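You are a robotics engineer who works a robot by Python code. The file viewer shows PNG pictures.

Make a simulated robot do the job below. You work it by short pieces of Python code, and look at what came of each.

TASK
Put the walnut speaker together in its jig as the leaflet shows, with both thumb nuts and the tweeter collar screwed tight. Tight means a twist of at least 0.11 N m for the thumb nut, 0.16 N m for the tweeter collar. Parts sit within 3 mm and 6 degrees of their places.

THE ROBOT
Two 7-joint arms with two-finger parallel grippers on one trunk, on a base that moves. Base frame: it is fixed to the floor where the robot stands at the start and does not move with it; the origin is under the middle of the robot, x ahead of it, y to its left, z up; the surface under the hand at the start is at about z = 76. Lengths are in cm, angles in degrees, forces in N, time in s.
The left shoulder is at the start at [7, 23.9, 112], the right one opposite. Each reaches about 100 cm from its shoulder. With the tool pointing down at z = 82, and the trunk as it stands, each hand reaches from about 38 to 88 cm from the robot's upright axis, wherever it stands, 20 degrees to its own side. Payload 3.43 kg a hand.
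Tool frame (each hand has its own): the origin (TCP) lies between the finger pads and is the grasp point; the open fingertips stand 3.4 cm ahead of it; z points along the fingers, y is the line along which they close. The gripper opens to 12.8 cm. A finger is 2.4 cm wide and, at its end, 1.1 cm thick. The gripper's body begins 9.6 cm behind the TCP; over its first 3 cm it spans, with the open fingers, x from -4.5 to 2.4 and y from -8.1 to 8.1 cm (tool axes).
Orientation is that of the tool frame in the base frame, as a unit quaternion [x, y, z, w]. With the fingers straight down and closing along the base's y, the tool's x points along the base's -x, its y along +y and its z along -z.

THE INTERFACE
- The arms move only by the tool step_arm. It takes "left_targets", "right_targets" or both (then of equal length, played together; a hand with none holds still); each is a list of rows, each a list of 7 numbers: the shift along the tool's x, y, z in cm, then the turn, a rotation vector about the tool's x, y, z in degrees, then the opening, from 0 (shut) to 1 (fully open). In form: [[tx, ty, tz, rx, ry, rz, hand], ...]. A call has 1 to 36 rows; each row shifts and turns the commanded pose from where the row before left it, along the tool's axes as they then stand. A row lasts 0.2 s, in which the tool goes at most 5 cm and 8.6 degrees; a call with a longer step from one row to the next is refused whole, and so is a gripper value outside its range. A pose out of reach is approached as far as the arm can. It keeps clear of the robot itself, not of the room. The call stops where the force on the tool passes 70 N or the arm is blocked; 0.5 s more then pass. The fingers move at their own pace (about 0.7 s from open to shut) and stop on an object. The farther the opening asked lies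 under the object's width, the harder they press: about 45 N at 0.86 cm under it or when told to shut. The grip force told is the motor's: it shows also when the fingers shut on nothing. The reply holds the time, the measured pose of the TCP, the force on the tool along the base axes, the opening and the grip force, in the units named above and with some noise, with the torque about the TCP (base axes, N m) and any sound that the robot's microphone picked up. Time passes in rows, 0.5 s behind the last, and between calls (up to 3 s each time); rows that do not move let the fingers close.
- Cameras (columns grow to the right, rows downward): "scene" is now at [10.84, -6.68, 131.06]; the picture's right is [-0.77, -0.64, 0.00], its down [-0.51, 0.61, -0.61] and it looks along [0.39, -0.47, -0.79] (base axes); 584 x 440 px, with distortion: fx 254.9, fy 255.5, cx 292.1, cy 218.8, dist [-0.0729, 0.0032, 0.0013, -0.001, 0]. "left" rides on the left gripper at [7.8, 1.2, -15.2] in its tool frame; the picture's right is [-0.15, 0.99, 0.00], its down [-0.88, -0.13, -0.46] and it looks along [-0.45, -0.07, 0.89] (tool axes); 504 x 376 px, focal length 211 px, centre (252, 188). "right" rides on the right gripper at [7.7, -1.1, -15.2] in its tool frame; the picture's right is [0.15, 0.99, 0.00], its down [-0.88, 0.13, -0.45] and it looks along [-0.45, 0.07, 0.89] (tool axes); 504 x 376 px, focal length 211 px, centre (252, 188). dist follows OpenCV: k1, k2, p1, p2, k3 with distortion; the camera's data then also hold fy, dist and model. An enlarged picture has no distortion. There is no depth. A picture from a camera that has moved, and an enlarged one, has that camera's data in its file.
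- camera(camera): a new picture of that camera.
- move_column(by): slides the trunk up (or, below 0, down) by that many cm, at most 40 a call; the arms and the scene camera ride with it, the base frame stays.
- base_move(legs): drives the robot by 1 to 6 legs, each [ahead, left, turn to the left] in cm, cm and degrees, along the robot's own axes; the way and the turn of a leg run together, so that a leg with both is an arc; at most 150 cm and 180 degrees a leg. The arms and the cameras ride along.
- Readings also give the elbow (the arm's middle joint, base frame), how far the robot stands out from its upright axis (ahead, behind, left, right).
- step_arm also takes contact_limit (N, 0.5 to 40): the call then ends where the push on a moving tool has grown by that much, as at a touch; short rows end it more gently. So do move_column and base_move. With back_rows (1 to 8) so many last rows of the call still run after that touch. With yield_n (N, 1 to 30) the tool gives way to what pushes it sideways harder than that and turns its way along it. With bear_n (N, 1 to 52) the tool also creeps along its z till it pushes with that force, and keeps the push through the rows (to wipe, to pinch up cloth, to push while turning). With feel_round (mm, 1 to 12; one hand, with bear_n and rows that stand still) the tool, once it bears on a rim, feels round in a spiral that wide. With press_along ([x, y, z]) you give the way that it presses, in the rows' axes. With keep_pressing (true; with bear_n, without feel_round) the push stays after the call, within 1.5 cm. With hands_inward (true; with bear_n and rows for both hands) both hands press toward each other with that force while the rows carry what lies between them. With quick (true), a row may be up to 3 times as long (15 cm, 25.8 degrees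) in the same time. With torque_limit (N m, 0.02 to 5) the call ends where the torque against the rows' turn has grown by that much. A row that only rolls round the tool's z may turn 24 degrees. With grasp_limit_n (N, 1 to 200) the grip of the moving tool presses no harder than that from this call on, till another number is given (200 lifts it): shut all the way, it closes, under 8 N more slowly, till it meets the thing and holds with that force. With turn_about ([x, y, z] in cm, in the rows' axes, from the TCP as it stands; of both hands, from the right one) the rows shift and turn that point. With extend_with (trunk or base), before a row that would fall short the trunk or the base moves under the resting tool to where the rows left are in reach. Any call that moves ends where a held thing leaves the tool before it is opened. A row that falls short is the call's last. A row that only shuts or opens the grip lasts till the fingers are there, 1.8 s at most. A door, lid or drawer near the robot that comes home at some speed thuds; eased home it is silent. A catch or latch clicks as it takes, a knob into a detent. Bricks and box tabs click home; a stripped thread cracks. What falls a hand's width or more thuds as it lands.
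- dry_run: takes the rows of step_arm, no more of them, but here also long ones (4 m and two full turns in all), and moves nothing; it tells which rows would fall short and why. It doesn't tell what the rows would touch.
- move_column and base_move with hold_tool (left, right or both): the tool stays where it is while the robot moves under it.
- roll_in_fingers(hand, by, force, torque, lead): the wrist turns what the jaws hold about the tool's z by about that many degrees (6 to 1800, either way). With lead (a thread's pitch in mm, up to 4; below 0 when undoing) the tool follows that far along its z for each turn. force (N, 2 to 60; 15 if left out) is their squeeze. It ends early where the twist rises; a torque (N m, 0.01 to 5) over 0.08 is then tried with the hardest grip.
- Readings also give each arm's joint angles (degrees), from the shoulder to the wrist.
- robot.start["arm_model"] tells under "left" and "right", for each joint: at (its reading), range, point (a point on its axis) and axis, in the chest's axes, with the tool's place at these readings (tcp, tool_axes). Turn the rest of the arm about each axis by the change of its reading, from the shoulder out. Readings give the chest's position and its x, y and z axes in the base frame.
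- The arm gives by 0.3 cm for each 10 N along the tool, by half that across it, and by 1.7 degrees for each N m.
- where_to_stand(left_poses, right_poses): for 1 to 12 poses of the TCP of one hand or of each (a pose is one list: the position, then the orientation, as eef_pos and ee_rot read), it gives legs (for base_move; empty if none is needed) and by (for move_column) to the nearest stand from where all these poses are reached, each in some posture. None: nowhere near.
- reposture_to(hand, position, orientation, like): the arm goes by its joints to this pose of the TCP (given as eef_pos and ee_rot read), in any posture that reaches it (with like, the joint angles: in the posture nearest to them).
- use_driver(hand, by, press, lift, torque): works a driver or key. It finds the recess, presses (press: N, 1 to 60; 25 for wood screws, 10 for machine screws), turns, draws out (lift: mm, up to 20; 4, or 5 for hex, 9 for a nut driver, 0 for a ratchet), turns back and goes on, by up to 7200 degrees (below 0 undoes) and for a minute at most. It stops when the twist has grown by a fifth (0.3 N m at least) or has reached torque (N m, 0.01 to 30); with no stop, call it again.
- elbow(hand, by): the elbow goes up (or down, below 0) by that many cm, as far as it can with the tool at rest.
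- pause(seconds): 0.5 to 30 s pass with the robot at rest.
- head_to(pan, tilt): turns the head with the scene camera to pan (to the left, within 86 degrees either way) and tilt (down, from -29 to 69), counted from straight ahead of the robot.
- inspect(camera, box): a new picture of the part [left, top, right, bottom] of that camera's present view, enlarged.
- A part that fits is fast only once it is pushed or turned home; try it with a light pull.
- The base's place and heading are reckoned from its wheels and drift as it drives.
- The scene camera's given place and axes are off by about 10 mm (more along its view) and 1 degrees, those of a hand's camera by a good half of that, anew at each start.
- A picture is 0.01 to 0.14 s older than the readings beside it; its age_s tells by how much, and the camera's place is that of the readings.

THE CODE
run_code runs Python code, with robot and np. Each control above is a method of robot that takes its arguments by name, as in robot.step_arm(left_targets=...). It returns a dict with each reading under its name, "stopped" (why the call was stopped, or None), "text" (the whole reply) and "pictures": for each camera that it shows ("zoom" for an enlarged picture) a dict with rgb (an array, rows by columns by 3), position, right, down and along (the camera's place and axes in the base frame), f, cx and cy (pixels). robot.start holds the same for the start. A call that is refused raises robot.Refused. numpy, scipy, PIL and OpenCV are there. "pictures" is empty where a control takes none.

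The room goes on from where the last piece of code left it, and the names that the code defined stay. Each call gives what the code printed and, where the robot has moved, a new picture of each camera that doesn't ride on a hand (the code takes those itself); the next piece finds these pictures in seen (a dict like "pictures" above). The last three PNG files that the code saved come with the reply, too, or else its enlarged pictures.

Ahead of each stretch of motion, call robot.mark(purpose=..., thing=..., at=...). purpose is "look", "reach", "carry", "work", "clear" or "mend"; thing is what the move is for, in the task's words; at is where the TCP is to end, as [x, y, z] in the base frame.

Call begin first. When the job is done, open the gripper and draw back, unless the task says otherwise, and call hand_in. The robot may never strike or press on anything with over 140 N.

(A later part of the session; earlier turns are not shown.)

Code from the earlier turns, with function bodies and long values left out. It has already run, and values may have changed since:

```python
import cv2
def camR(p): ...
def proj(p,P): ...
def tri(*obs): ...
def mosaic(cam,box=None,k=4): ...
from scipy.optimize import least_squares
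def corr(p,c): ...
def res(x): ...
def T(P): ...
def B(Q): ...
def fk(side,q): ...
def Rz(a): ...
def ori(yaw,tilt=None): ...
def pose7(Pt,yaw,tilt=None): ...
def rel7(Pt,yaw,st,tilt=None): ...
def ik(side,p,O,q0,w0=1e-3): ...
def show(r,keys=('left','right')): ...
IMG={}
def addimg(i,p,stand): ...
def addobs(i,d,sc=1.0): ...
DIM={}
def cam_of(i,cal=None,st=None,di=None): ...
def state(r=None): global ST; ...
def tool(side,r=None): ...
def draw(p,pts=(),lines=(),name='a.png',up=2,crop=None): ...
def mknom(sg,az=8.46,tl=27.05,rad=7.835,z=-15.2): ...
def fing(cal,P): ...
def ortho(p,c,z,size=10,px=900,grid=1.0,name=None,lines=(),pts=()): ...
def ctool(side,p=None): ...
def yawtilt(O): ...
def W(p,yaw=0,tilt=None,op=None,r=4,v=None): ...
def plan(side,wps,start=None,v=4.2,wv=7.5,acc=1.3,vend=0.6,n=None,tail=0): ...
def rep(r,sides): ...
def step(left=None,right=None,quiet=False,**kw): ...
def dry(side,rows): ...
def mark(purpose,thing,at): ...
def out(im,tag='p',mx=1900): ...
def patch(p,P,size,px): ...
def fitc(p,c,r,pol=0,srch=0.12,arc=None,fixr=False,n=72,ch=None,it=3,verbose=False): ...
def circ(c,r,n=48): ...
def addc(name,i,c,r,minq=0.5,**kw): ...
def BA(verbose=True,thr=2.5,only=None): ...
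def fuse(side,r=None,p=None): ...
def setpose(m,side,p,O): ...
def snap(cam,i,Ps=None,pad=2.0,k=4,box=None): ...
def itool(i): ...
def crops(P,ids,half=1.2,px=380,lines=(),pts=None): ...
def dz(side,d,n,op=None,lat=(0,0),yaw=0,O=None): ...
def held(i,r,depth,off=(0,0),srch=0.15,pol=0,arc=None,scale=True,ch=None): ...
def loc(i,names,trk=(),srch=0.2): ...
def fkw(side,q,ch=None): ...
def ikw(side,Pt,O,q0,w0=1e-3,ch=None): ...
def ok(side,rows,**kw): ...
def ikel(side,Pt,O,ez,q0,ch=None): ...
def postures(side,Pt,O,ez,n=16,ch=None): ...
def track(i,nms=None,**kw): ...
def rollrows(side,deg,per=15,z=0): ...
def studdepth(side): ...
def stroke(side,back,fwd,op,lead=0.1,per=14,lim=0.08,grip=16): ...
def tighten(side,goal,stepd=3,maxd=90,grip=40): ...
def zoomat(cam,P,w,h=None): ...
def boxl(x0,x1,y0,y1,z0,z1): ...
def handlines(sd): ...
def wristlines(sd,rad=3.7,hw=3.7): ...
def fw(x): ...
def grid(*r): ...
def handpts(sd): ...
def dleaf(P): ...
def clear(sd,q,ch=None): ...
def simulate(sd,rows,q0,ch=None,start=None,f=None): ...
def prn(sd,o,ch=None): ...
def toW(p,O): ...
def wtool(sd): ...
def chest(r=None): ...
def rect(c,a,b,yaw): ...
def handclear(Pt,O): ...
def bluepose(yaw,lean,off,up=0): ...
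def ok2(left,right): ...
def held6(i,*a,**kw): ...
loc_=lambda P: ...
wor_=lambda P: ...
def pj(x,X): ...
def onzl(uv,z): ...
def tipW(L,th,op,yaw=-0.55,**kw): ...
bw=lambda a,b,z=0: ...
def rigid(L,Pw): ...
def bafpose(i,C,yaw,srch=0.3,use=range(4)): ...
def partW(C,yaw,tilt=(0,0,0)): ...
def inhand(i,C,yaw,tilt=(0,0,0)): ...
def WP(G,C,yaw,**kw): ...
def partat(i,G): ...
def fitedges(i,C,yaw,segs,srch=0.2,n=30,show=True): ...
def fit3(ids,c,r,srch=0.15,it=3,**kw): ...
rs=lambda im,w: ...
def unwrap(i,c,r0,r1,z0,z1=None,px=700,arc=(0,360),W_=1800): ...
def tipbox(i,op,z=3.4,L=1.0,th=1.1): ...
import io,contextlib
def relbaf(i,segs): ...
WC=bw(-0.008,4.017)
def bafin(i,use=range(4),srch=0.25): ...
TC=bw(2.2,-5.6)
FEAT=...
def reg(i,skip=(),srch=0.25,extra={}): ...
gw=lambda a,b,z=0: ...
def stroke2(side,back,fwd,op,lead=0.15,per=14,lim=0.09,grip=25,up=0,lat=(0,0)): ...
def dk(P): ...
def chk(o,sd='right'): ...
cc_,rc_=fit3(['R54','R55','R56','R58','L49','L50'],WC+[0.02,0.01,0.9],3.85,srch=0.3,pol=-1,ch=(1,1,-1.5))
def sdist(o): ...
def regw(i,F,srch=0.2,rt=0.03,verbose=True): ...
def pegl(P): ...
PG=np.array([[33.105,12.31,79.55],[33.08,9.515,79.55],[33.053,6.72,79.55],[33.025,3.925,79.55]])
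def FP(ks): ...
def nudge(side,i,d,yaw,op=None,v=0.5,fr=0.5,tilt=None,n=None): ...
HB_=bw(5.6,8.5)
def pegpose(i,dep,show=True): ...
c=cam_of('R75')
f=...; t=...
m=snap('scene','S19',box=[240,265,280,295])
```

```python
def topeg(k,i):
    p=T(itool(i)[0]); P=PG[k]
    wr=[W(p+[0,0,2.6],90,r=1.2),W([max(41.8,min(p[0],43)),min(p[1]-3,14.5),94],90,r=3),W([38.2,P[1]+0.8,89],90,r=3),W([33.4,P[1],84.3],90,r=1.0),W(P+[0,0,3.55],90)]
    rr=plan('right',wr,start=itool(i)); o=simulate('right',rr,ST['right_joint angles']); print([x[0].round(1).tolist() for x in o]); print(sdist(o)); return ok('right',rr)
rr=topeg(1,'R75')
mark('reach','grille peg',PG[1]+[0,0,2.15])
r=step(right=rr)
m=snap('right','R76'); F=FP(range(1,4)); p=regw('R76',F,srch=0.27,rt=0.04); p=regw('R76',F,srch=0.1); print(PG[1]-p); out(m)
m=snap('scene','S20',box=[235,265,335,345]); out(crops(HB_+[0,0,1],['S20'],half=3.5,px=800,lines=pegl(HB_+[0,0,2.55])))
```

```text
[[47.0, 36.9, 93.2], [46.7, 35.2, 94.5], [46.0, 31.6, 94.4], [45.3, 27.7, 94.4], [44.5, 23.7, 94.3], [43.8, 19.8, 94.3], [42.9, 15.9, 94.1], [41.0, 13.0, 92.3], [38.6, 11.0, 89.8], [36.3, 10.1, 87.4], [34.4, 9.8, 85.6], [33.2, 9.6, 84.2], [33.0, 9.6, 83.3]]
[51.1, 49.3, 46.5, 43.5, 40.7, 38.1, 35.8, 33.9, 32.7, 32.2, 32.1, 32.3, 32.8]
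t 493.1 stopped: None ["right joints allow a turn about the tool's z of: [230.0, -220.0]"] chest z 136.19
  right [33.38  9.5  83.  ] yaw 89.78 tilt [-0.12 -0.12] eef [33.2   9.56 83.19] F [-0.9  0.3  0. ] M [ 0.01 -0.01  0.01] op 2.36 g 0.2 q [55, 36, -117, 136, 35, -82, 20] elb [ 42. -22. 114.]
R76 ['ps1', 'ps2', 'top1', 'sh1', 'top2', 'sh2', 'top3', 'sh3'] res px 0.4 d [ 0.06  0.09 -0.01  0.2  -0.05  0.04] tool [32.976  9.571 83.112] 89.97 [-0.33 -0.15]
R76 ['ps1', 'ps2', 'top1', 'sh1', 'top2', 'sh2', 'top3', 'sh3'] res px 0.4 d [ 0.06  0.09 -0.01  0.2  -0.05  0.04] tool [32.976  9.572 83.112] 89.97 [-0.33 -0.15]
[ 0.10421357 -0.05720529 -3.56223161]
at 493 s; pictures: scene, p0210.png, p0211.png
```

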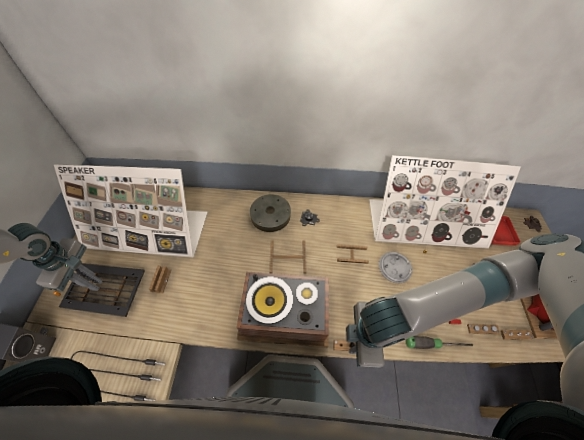

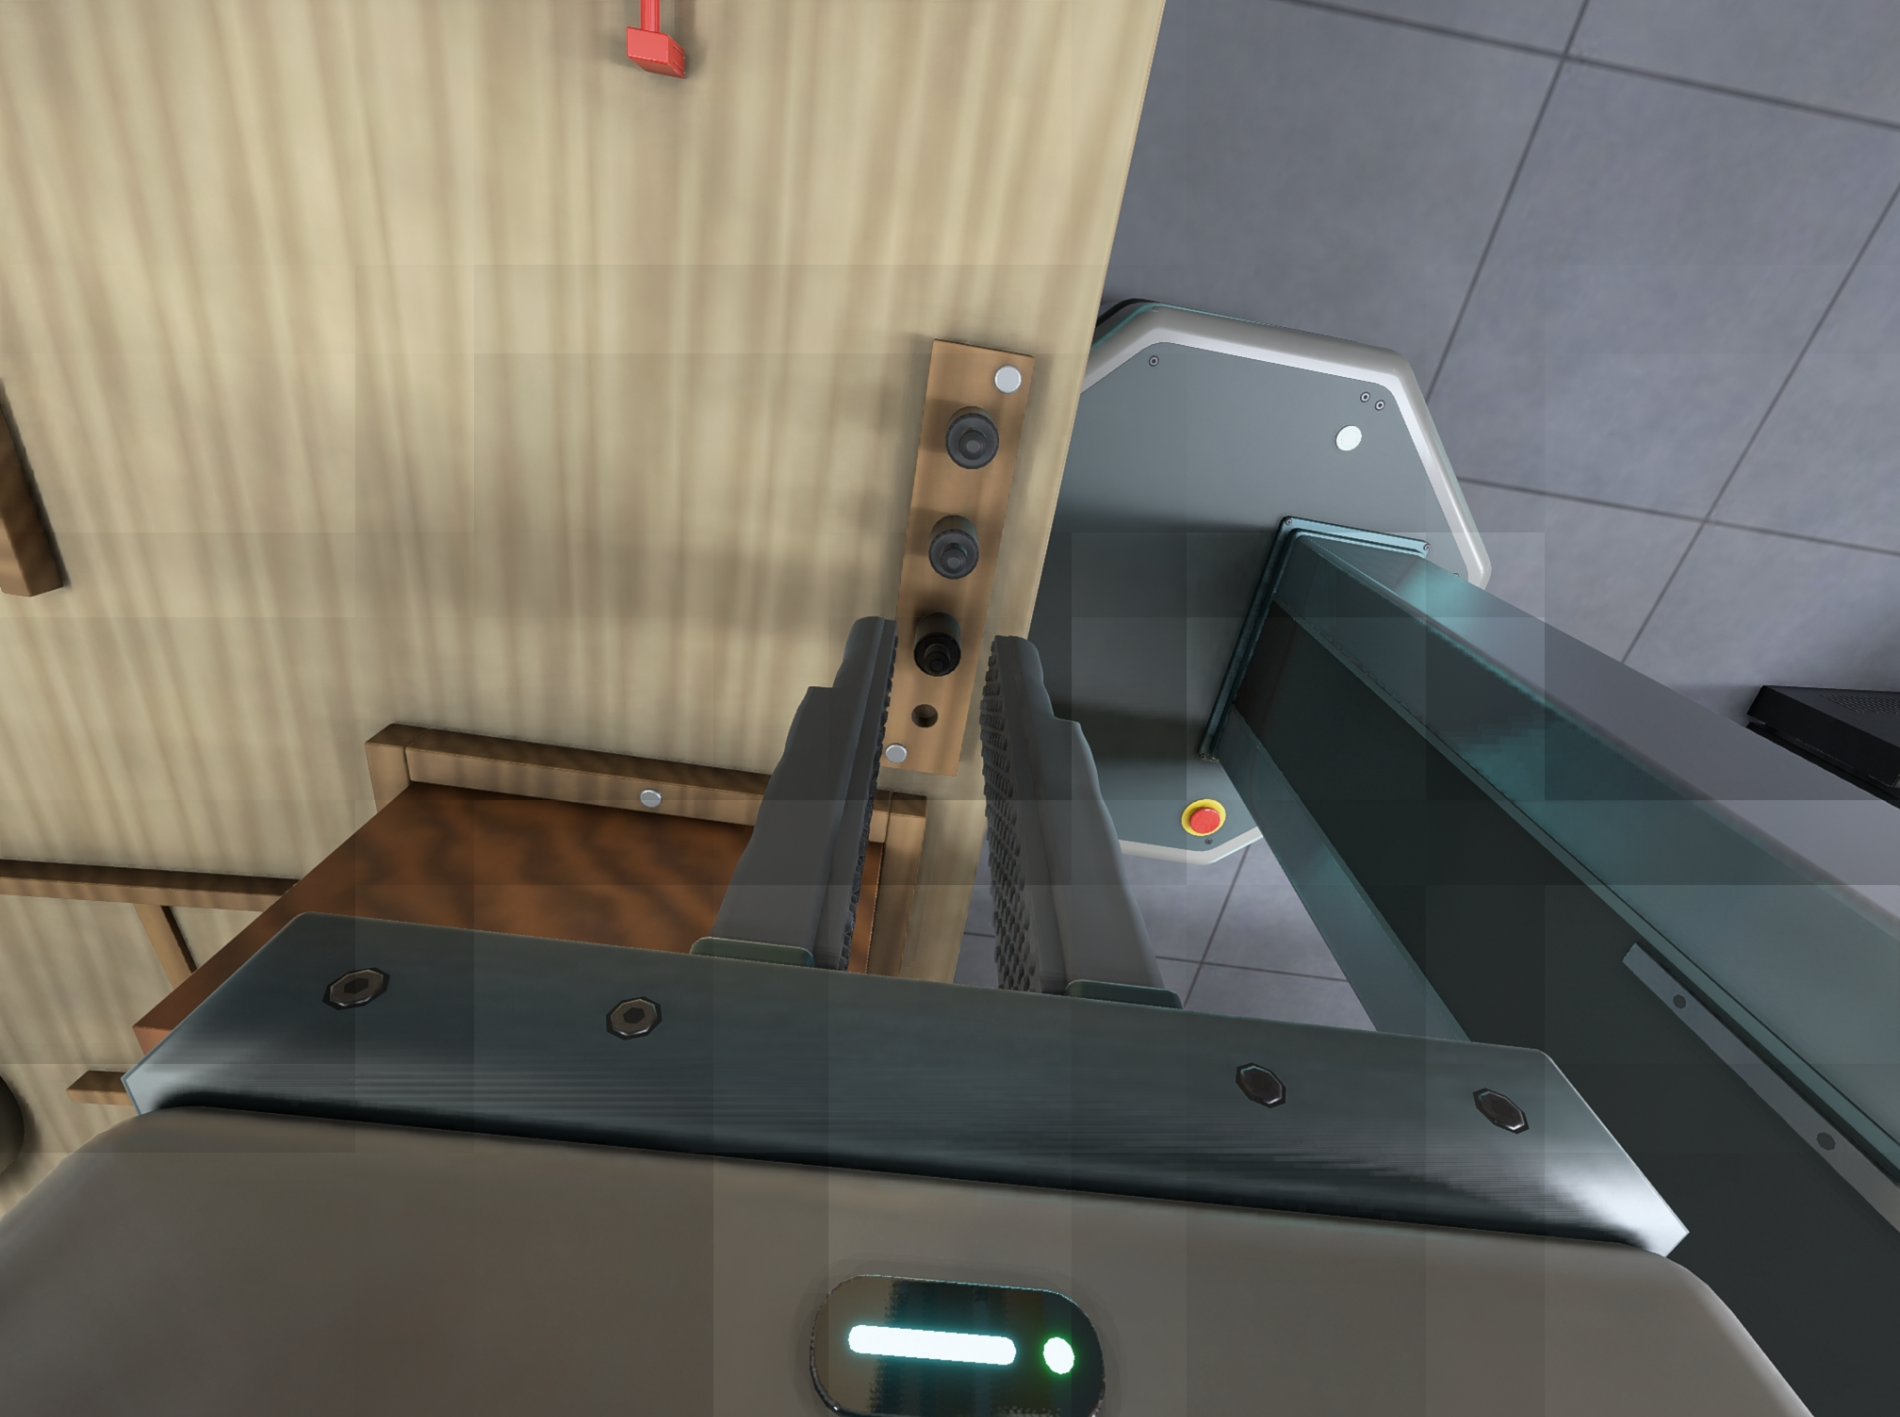

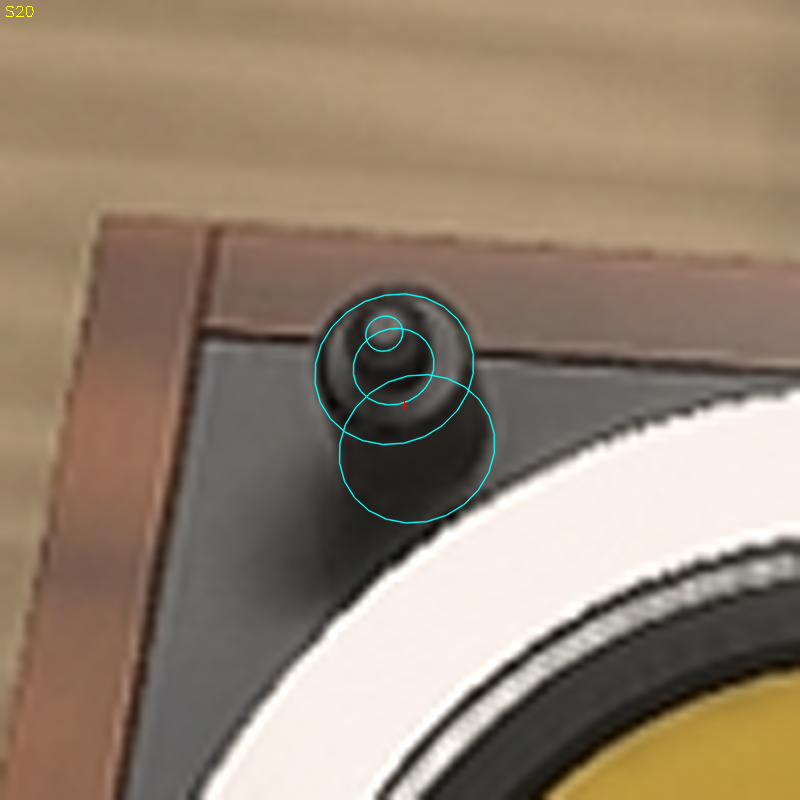

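```python
c=cam_of('R76')
for z in(76.9,77.05): 
    cc,rr_,q=fitc(c,[33.105,12.31,z],0.39,srch=0.15,pol=1); print(z,(cc-PG[0]).round(3),rr_,q)
p=T(itool('R76')[0]); d=PG[1]-p
rr=nudge('right','R76',[0.75*d[0],0.75*d[1]+0.03,d[2]+2.12],90,op=2.0,tilt=[-0.15,-0.05,0],n=4)
r=step(right=ok('right',rr))
m=snap('right','R77'); p=regw('R77',F,srch=0.2); p=regw('R77',F,srch=0.1); print(PG[1]-p); c=cam_of('R77')
for z in(76.9,77.05): 
    cc,rr_,q=fitc(c,[33.105,12.31,z],0.39,srch=0.15,pol=1); print(z,(cc-PG[0]).round(3),rr_,q)
out(crops(PG[1],['R77'],half=4,px=700))
```

```text
76.9 [ 1.00e-03  6.00e-02 -2.65e+00] 0.40694260241390184 1.0
77.05 [ 0.006 -0.016 -2.5  ] 0.40375125430107867 1.0
t 494.4 stopped: None ["right joints allow a turn about the tool's z of: [260.0, -210.0]"] chest z 136.19
  right [33.32  9.74 81.55] yaw 89.70 tilt [ 0.33 -0.02] eef [33.29  9.53 81.69] F [ 0.3 -0.2  0.3] M [ 0.04 -0.01  0.02] op 1.96 g 0.0 q [54, 36, -118, 133, 34, -80, 18] elb [ 42. -22. 114.]
R77 ['ps1', 'ps2', 'top1', 'sh1', 'top2', 'sh2', 'top3', 'sh3'] res px 0.6 d [-0.04  0.02 -0.05  0.28 -0.07 -0.07] tool [33.105  9.588 81.633] 89.96 [ 0.1  -0.08]
R77 ['ps1', 'ps2', 'top1', 'sh1', 'top2', 'sh2', 'top3', 'sh3'] res px 0.6 d [-0.04  0.02 -0.05  0.28 -0.07 -0.06] tool [33.105  9.587 81.636] 89.96 [ 0.1  -0.08]
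[-0.02498807 -0.0722347  -2.08598549]
76.9 [-0.     0.065 -2.65 ] 0.40590549165671275 1.0
77.05 [ 0.007 -0.018 -2.5  ] 0.4020996374813574 1.0
at 494 s; pictures: scene, p0212.png
```

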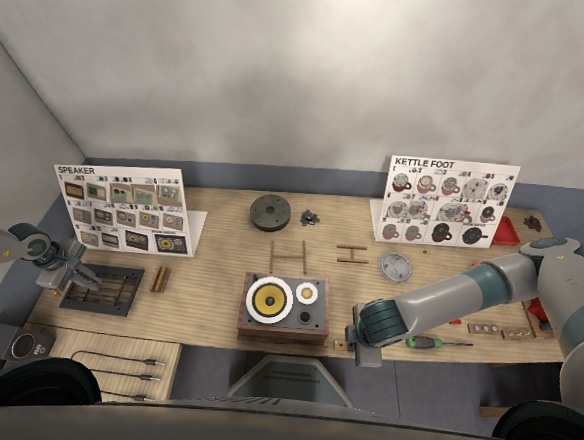

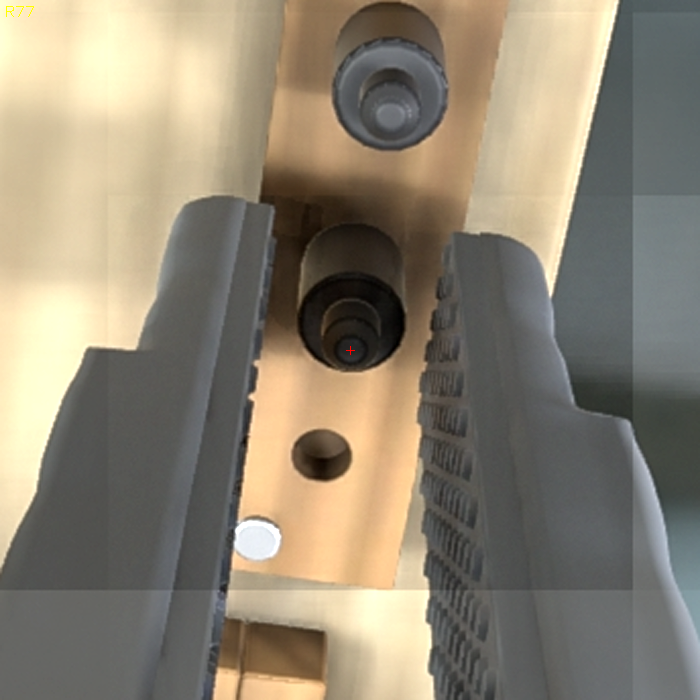

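```python
r=step(right=[[0]*7],grasp_limit_n=25)
m=snap('right','R78'); F2=FP(range(2,4)); F2['hole0']=(np.array([33.105,12.31,77.02]),0.403,dict(pol=1)); p=regw('R78',F2,srch=0.15); DEP=p[2]-79.55; print(DEP); t,f=pegpose('R78',DEP)
def tohole(H,i,mid):
    p=T(itool(i)[0])
    wr=[W(p+[0,0,2.0],90,r=0.7,v=1.0),W([38,p[1]+0.8,89],90,r=3)]+[W(x,90,r=3) for x in mid]+[W(H+[0,-0.6,8.2],90,r=1.3),W(H+[0,0,DEP+4.05],90)]
    rr=plan('right',wr,start=itool(i)); o=simulate('right',rr,ST['right_joint angles']); print([x[0].round(1).tolist() for x in o]); print(sdist(o)); return ok('right',rr)
H2=bw(-5.6,8.5); rr=tohole(H2,'R78',[[40.5,15,95.2]])
mark('carry','grille peg',H2+[0,0,4.7])
r=step(right=rr)
m=snap('right','R79'); p=reg('R79',skip=('hBL',)); t,f=pegpose('R79',DEP); print(t-H2,f-H2); out(m)
out(np.hstack([crops(H2+[0,0,1],['R79'],half=2.5,px=800,lines=pegl(t)+[circ(H2,0.39)]),crops(HB_+[0,0,1],['R79'],half=2.5,px=800,lines=pegl(HB_+[0,0,2.53]))]))
```

```text
t 495.9 stopped: None ["right joints allow a turn about the tool's z of: [260.0, -210.0]"] chest z 136.19
  right [33.33  9.56 81.72] yaw 89.87 tilt [ 0.13 -0.01] eef [33.27  9.55 81.72] F [-0.7 -0.3  2.4] M [-0.03 -0.01  0.01] op 1.19 g 19.8 q [54, 36, -118, 133, 34, -80, 18] elb [ 42. -22. 114.]
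R78 ['ps2', 'top2', 'sh2', 'top3', 'sh3', 'hole0'] res px 0.4 d [-0.04  0.05  0.04  0.16 -0.07  0.02] tool [33.094  9.609 81.683] 90.02 [-0.08 -0.08]
2.1326413166578533
R78 top [ 0.    -0.063 -2.133] 0.146 1.0 foot-top [ 0.009  0.046 -2.5  ] 0.79
[[32.8, 9.7, 82.7], [32.9, 9.7, 83.7], [33.9, 9.9, 84.9], [35.8, 10.2, 87.0], [38.0, 11.3, 90.1], [39.4, 13.6, 93.2], [39.8, 17.0, 95.2], [38.9, 21.0, 95.3], [38.1, 25.1, 95.3], [37.2, 29.1, 95.3], [36.4, 32.7, 95.3], [35.8, 35.4, 95.2], [35.6, 36.8, 94.2], [35.6, 37.1, 93.2]]
[33.2, 32.5, 32.3, 32.2, 32.2, 32.4, 33.3, 34.7, 36.5, 38.7, 40.8, 42.6, 44.0, 44.5]
t 499.4 stopped: None ["right joints allow a turn about the tool's z of: [150.0, -220.0]"] chest z 135.79
  right [36.14 37.05 93.22] yaw 89.85 tilt [ 0.52 -0.05] eef [36.19 36.97 93.13] F [ 0.3 -0.2 -0.6] M [-0.01 -0.03 -0.02] op 1.15 g 26.6 q [64, -4, -103, 119, 62, -93, 33] elb [ 52.   7. 117.]
R79 ['hFL', 'cone'] res px 0.0 d [-0.03 -0.04 -0.13  0.02 -0.01  0.  ] tool [35.854 36.95  93.265] 90.0 [0.49 0.01]
R79 top [ 1.000e-03 -3.900e-02 -2.133e+00] 0.137 0.93 foot-top [ 0.019  0.047 -2.5  ] 0.79
[-1.14962662e-03 -7.21496773e-02  4.18226852e+00] [ 0.01770045 -0.02521209  1.68226852]
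at 499 s; pictures: scene, p0213.png, p0214.png
```

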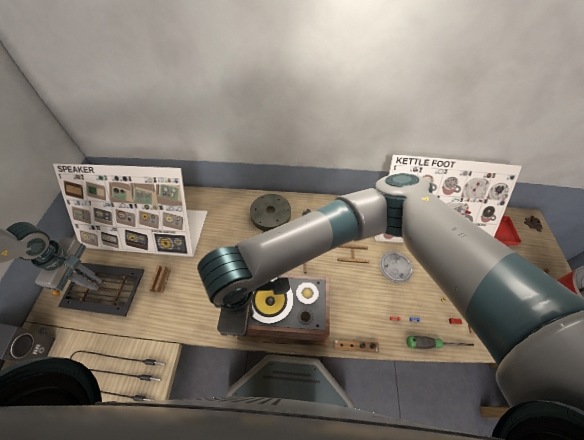

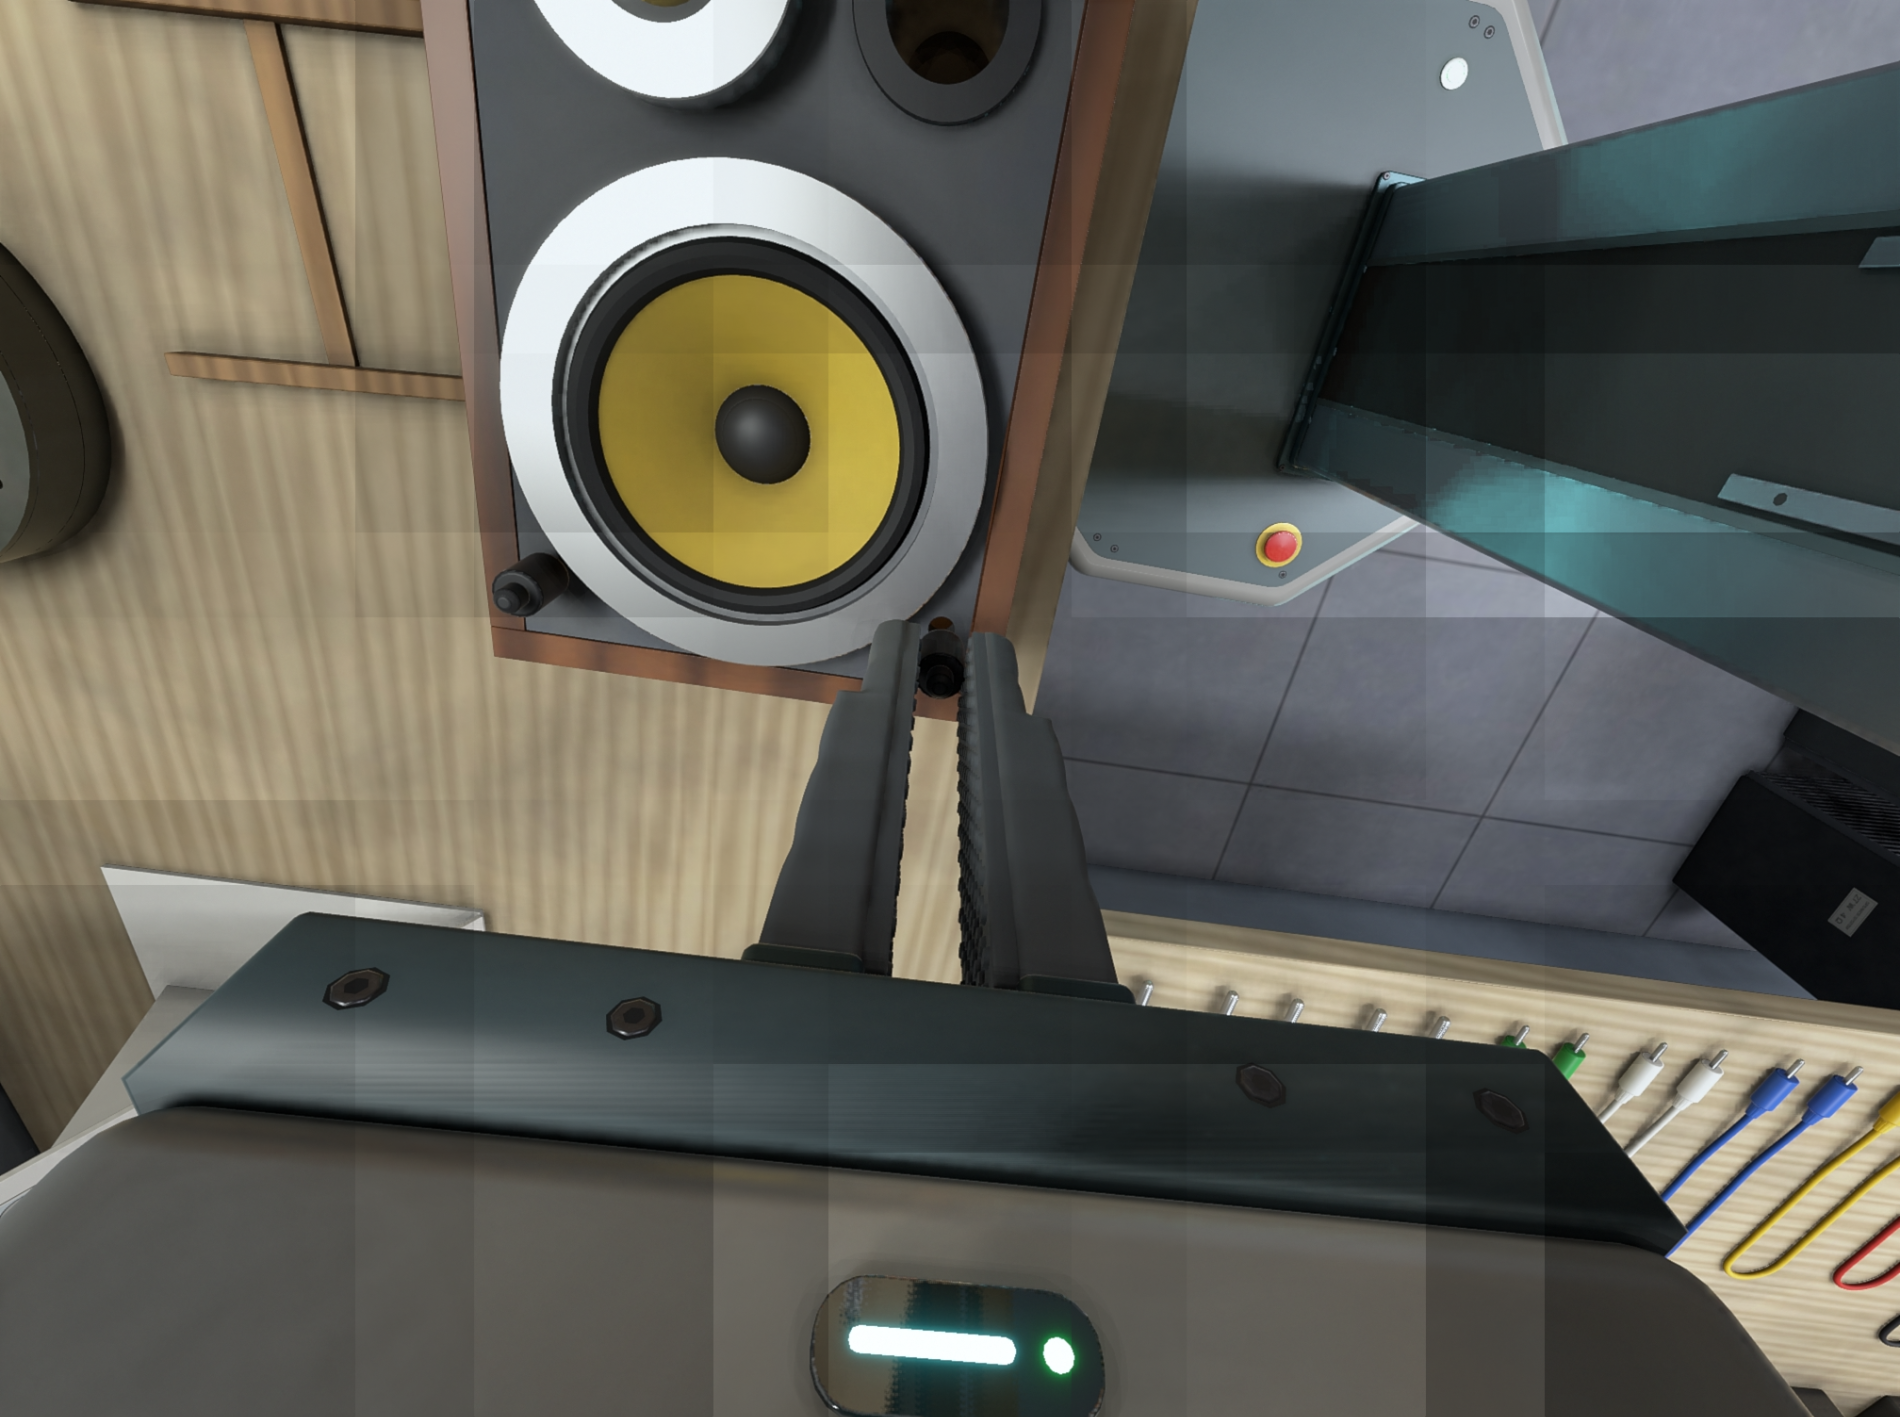

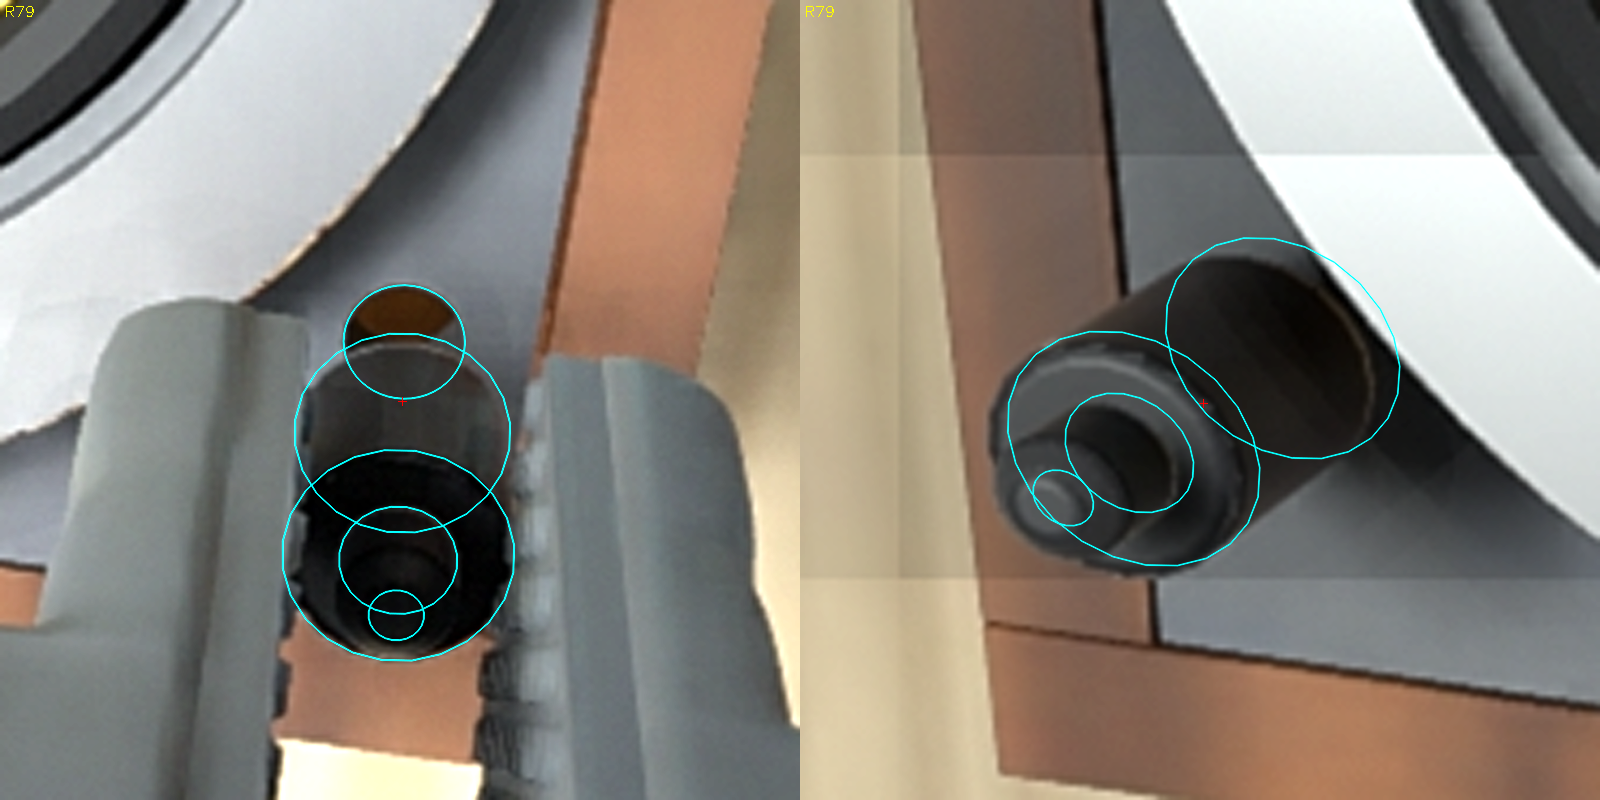

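```python
def edgepts(c,P,r,pol=0,ch=None,srch=0.12,arc=(0,360),n=120):
    a=np.radians(np.linspace(*arc,n,endpoint=False)); E=np.stack([np.cos(a),np.sin(a),0*a],1); t=np.linspace(-srch,srch,41); im=c['rgb'].astype(np.float32)
    Q=P+E[:,None,:]*(r+t)[None,:,None]; uv=proj(c,B(Q.reshape(-1,3))).reshape(n,41,2).astype(np.float32)-0.5
    S=cv2.remap(im,uv[...,0],uv[...,1],cv2.INTER_CUBIC); S=cv2.GaussianBlur(S,(7,1),1.5); G=np.gradient(S,axis=1)
    g=np.linalg.norm(G,axis=2) if pol==0 else pol*(G.sum(2) if ch is None else G@np.array(ch,np.float32))
    j=np.clip(g[:,1:-1].argmax(1)+1,1,39); ii=np.arange(n); g0,g1,g2=g[ii,j-1],g[ii,j],g[ii,j+1]
    d=t[j]+np.clip(0.5*(g0-g2)/(g0-2*g1+g2-1e-9),-1,1)*(t[1]-t[0]); h,w=im.shape[:2]
    okk=(j>1)&(j<39)&(g1>0.3*np.percentile(g1,75))&(uv[:,:,0].min(1)>2)&(uv[:,:,1].min(1)>2)&(uv[:,:,0].max(1)<w-2)&(uv[:,:,1].max(1)<h-2)
    X=P+E*(r+d)[:,None]; return proj(c,B(X[okk])) if okk.any() else np.zeros((0,2))
def backp(c,uv,z):
    R_=camR(c); d=np.c_[(uv[:,0]-c['cx'])/c['f'],(uv[:,1]-c['cy'])/c['f'],np.ones(len(uv))]@R_.T; o=np.array(c['position']); return T(o+d*((z-o[2])/d[:,2])[:,None])
def rege(i,M,srch=0.12):
    "edge-based pose fit of a hand picture to level circles M={name:(centre,r,kw)}"
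    for it in range(2):
        c=cam_of(i); U={n:edgepts(c,P,r,srch=min(srch if it==0 else 0.07,0.8*r),n=int(np.clip(r*30,24,120)),**kw) for n,(P,r,kw) in M.items()}; U={n:u for n,u in U.items() if len(u)>6}
        def fn(d):
            c=cam_of(i,di={i:d}); return np.r_[np.concatenate([np.linalg.norm(backp(c,u,M[n][0][2])[:,:2]-M[n][0][:2],axis=1)-M[n][1] for n,u in U.items()])/0.012,d/0.15]
        s_=least_squares(fn,DIM.get(i,np.zeros(6)),loss='cauchy'); DIM[i]=s_.x
    e=fn(s_.x)[:-6]*0.012; k=0; rep_=[]
    for n,u in U.items(): x=e[k:k+len(u)]; k+=len(u); rep_.append((n,len(u),round(float(np.median(x)),3),round(float(np.mean(np.abs(x)<0.02)),2)))
    p,O=itool(i); print(i,rep_,'d',s_.x.round(2),'tool',T(p).round(3),round(yawtilt(O)[0],2),yawtilt(O)[1][:2].round(2)); return T(p)
ids=['R66','R70','R71','R74','R75','R79']
to,tor=fit3(['R70','R71','R74','R79','R66'],WC+[0,0,1.0],6.03,srch=0.15,pol=-1)
ti,tir=fit3(['R70','R71','R74','R79','R66'],WC+[0,0,1.0],4.8,srch=0.08,pol=1)
co,cor=fit3(['R64','R65','R66','R58'],TC+[0,0,1.22],2.83,srch=0.12,pol=-1)
po,por=fit3(['R64','R65','R66','R58','R57','L49'],bw(-3.6,-5.4,0.3),1.29,srch=0.12,pol=1)
print(to-WC,ti-WC,co-TC,po-bw(-3.6,-5.4))
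```

```text
c [41.416 32.444 88.035] r 6.021 [('R70', [-0.0, 0.0], np.float64(6.02), 0.89), ('R71', [0.0, 0.0], np.float64(6.02), 0.88), ('R74', [-0.0, -0.0], np.float64(6.02), 0.9), ('R79', [0.0, -0.0], np.float64(6.02), 0.86), ('R66', [-0.01, -0.0], np.float64(6.02), 0.83)]
c [41.421 32.438 88.037] r 4.794 [('R70', [-0.0, 0.0], np.float64(4.79), 1.0), ('R71', [0.0, -0.0], np.float64(4.79), 0.99), ('R74', [0.0, -0.0], np.float64(4.79), 0.97), ('R79', [-0.0, -0.0], np.float64(4.79), 0.88), ('R66', [0.0, 0.0], np.float64(4.79), 0.93)]
c [43.537 22.832 88.396] r 2.798 [('R64', [0.0, 0.0], np.float64(2.79), 0.92), ('R65', [0.0, 0.0], np.float64(2.79), 0.96), ('R66', [0.0, 0.0], np.float64(2.79), 0.9), ('R58', [-0.0, -0.01], np.float64(2.82), 0.99)]
c [37.747 23.068 87.252] r 1.296 [('R64', [-0.0, 0.0], np.float64(1.3), 0.96), ('R65', [0.0, -0.0], np.float64(1.3), 0.94), ('R66', [-0.0, 0.0], np.float64(1.3), 1.0), ('R58', [0.0, 0.0], np.float64(1.3), 0.78), ('R57', [0.0, -0.0], np.float64(1.3), 0.76), ('L49', [-0.0, 0.0], np.float64(1.3), 0.92)]
[ 0.00240475 -0.01332954  1.08458117] [ 0.00699267 -0.01864224  1.08674464] [-0.00846354  0.00913003  1.44567774] [-3.18408439e-04 -2.06506687e-04  3.01644411e-01]
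at 499 s; pictures: none, as the robot has not moved
```

```python
MB={'tro':(np.array([41.418,32.442,88.035]),6.021,dict(pol=-1)),'tri':(np.array([41.418,32.442,88.035]),4.794,dict(pol=1)),
    'cone':(cc_,rc_,dict(pol=-1,ch=(1,1,-1.5))),'port':(bw(-3.6,-5.4,0.3),1.296,dict(pol=1)),'porto':(bw(-3.6,-5.4,0.3),2.0,dict(pol=0,))}
HM=lambda *ns:{n:(bw(*FEAT[n][0]),0.39,{}) for n in ns}
for i in('R75','R70'): rege(i,{**MB,**HM('hFL')})
p=rege('R79',{**MB,'hFL':(H2,0.39,dict(arc=(200,340)))})
def tritop(ids,P,r=0.146):
    A=np.zeros((3,3));b=np.zeros(3)
    for i in ids:
        c=cam_of(i); cc,rr,q=fitc(c,P,r,srch=0.13,pol=-1); o=T(c['position']); d=(cc-o)/np.linalg.norm(cc-o); M=np.eye(3)-np.outer(d,d); A+=M;b+=M@o; print(i,(cc-P).round(3),round(rr,3),q)
    return np.linalg.solve(A,b)
P=tritop(['R75','R79'],HB_+[0,0,2.72]); print(P-HB_)
t,f=pegpose('R79',DEP); print(t-H2,f-H2)
out(crops(HB_+[0,0,1],['R79','R75'],half=2.5,px=800,lines=pegl(P)))
```

```text
R75 [('tro', 109, -0.002, 0.88), ('tri', 116, 0.001, 0.99), ('cone', 114, -0.001, 1.0), ('port', 38, 0.002, 1.0), ('porto', 44, -0.015, 0.3), ('hFL', 24, -0.002, 0.96)] d [-0.    0.   -0.1   0.03 -0.02  0.08] tool [47.158 36.821 91.741] 90.01 [-0.16 -0.06]
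R70 [('tro', 116, -0.001, 0.89), ('tri', 118, 0.001, 1.0), ('cone', 114, -0.0, 1.0), ('port', 37, 0.001, 1.0), ('porto', 45, 0.0, 0.58), ('hFL', 24, 0.0, 0.92)] d [-0.04  0.06 -0.08  0.02  0.04 -0.04] tool [46.956 37.038 93.351] 90.01 [-0.09 -0.09]
R79 [('tro', 111, 0.001, 0.85), ('tri', 90, 0.0, 1.0), ('cone', 114, -0.001, 1.0), ('port', 20, -0.001, 1.0), ('porto', 30, -0.037, 0.23), ('hFL', 24, -0.003, 1.0)] d [-0.02 -0.06 -0.13 -0.02 -0.02 -0.01] tool [35.854 36.947 93.264] 90.01 [0.54 0.01]
R75 [-0.052 -0.015  0.   ] 0.152 1.0
R79 [-0.011 -0.024  0.   ] 0.145 0.9583333333333334
[-0.04774477 -0.05142182  2.79025178]
R79 top [ 2.000e-03 -3.600e-02 -2.133e+00] 0.137 0.94 foot-top [ 0.019  0.047 -2.5  ] 0.81
[-1.29321159e-03 -7.32467396e-02  4.18089242e+00] [ 0.01794455 -0.02674034  1.68089242]
at 499 s; pictures: p0215.png
```

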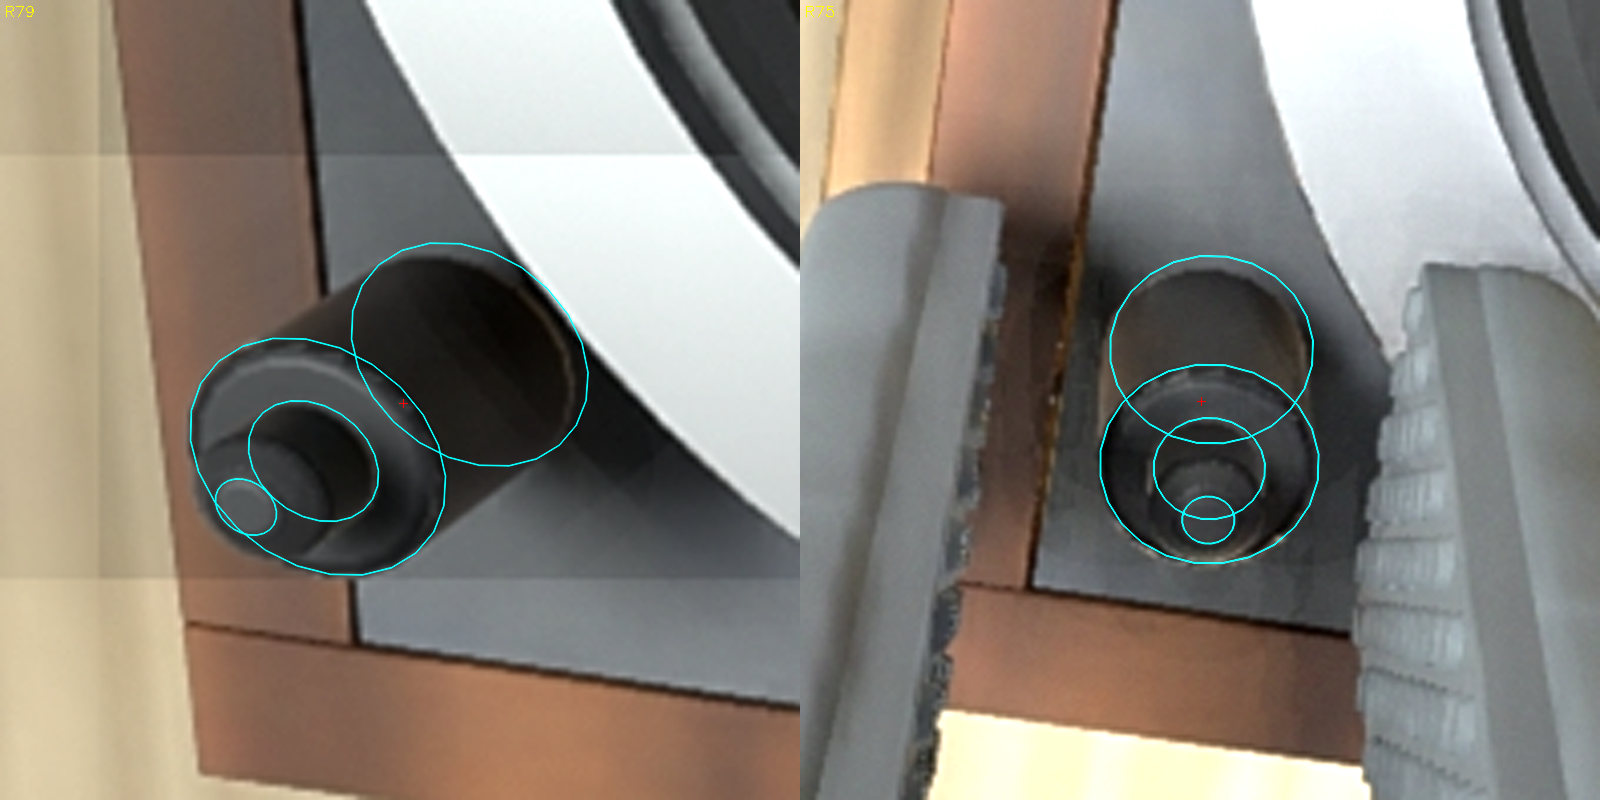

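```python
im=IMG['L30']['rgb']; s=2016/1900
a=im[int(860*s):int(945*s),int(1770*s):int(1885*s)][::-1,::-1]; a=cv2.resize(a,None,fx=7,fy=7,interpolation=cv2.INTER_CUBIC)
b=im[int(700*s):int(845*s),int(1690*s):2016][::-1,::-1]; b=cv2.resize(b,None,fx=4.5,fy=4.5,interpolation=cv2.INTER_CUBIC)
o=np.zeros((max(a.shape[0],b.shape[0]),a.shape[1]+b.shape[1],3),np.uint8); o[:a.shape[0],:a.shape[1]]=a; o[:b.shape[0],a.shape[1]:]=b; out(o)
for i in['R28','R29','R30','R31','R32','R33','R34','R38','R45']:
    with contextlib.redirect_stdout(io.StringIO()): reg(i,skip=('port','cone','trim'))
    c=cam_of(i); cc,rr,q=fitc(c,bw(-3.6,-5.4,0.3),1.296,srch=0.2,pol=1); print(i,T(itool(i)[0]).round(2),(cc-bw(-3.6,-5.4,0.3)).round(3),round(rr,3),q)
out(np.vstack([crops(bw(-3.6,-5.4,0.3),['R28','R29','R30','R31'],half=3.5,px=470),crops(bw(-3.6,-5.4,0.3),['R32','R33','R34','R38'],half=3.5,px=470)]))
```

```text
R28 [37.72 23.01 90.47] [ 0.049 -0.061  0.   ] 1.298 1.0
R29 [37.66 23.17 90.77] [-0.     0.004  0.   ] 1.291 0.8194444444444444
R30 [37.81 23.06 90.54] [-0.005 -0.005  0.   ] 1.289 1.0
R31 [37.79 23.06 90.53] [-0.004 -0.009  0.   ] 1.287 1.0
R32 [37.83 23.04 90.91] [ 0.143 -0.014  0.   ] 1.312 1.0
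R33 [37.75 23.   90.48] [-0.009 -0.036  0.   ] 1.29 1.0
R34 [37.77 23.09 90.78] [-0.002 -0.001  0.   ] 1.29 0.75
R38 [41.39 32.33 91.49] [-0.001 -0.001  0.   ] 1.293 1.0
R45 [43.4  22.83 93.07] [-0.  0.  0.] 1.295 0.9583333333333334
at 499 s; pictures: p0216.png, p0217.png
```

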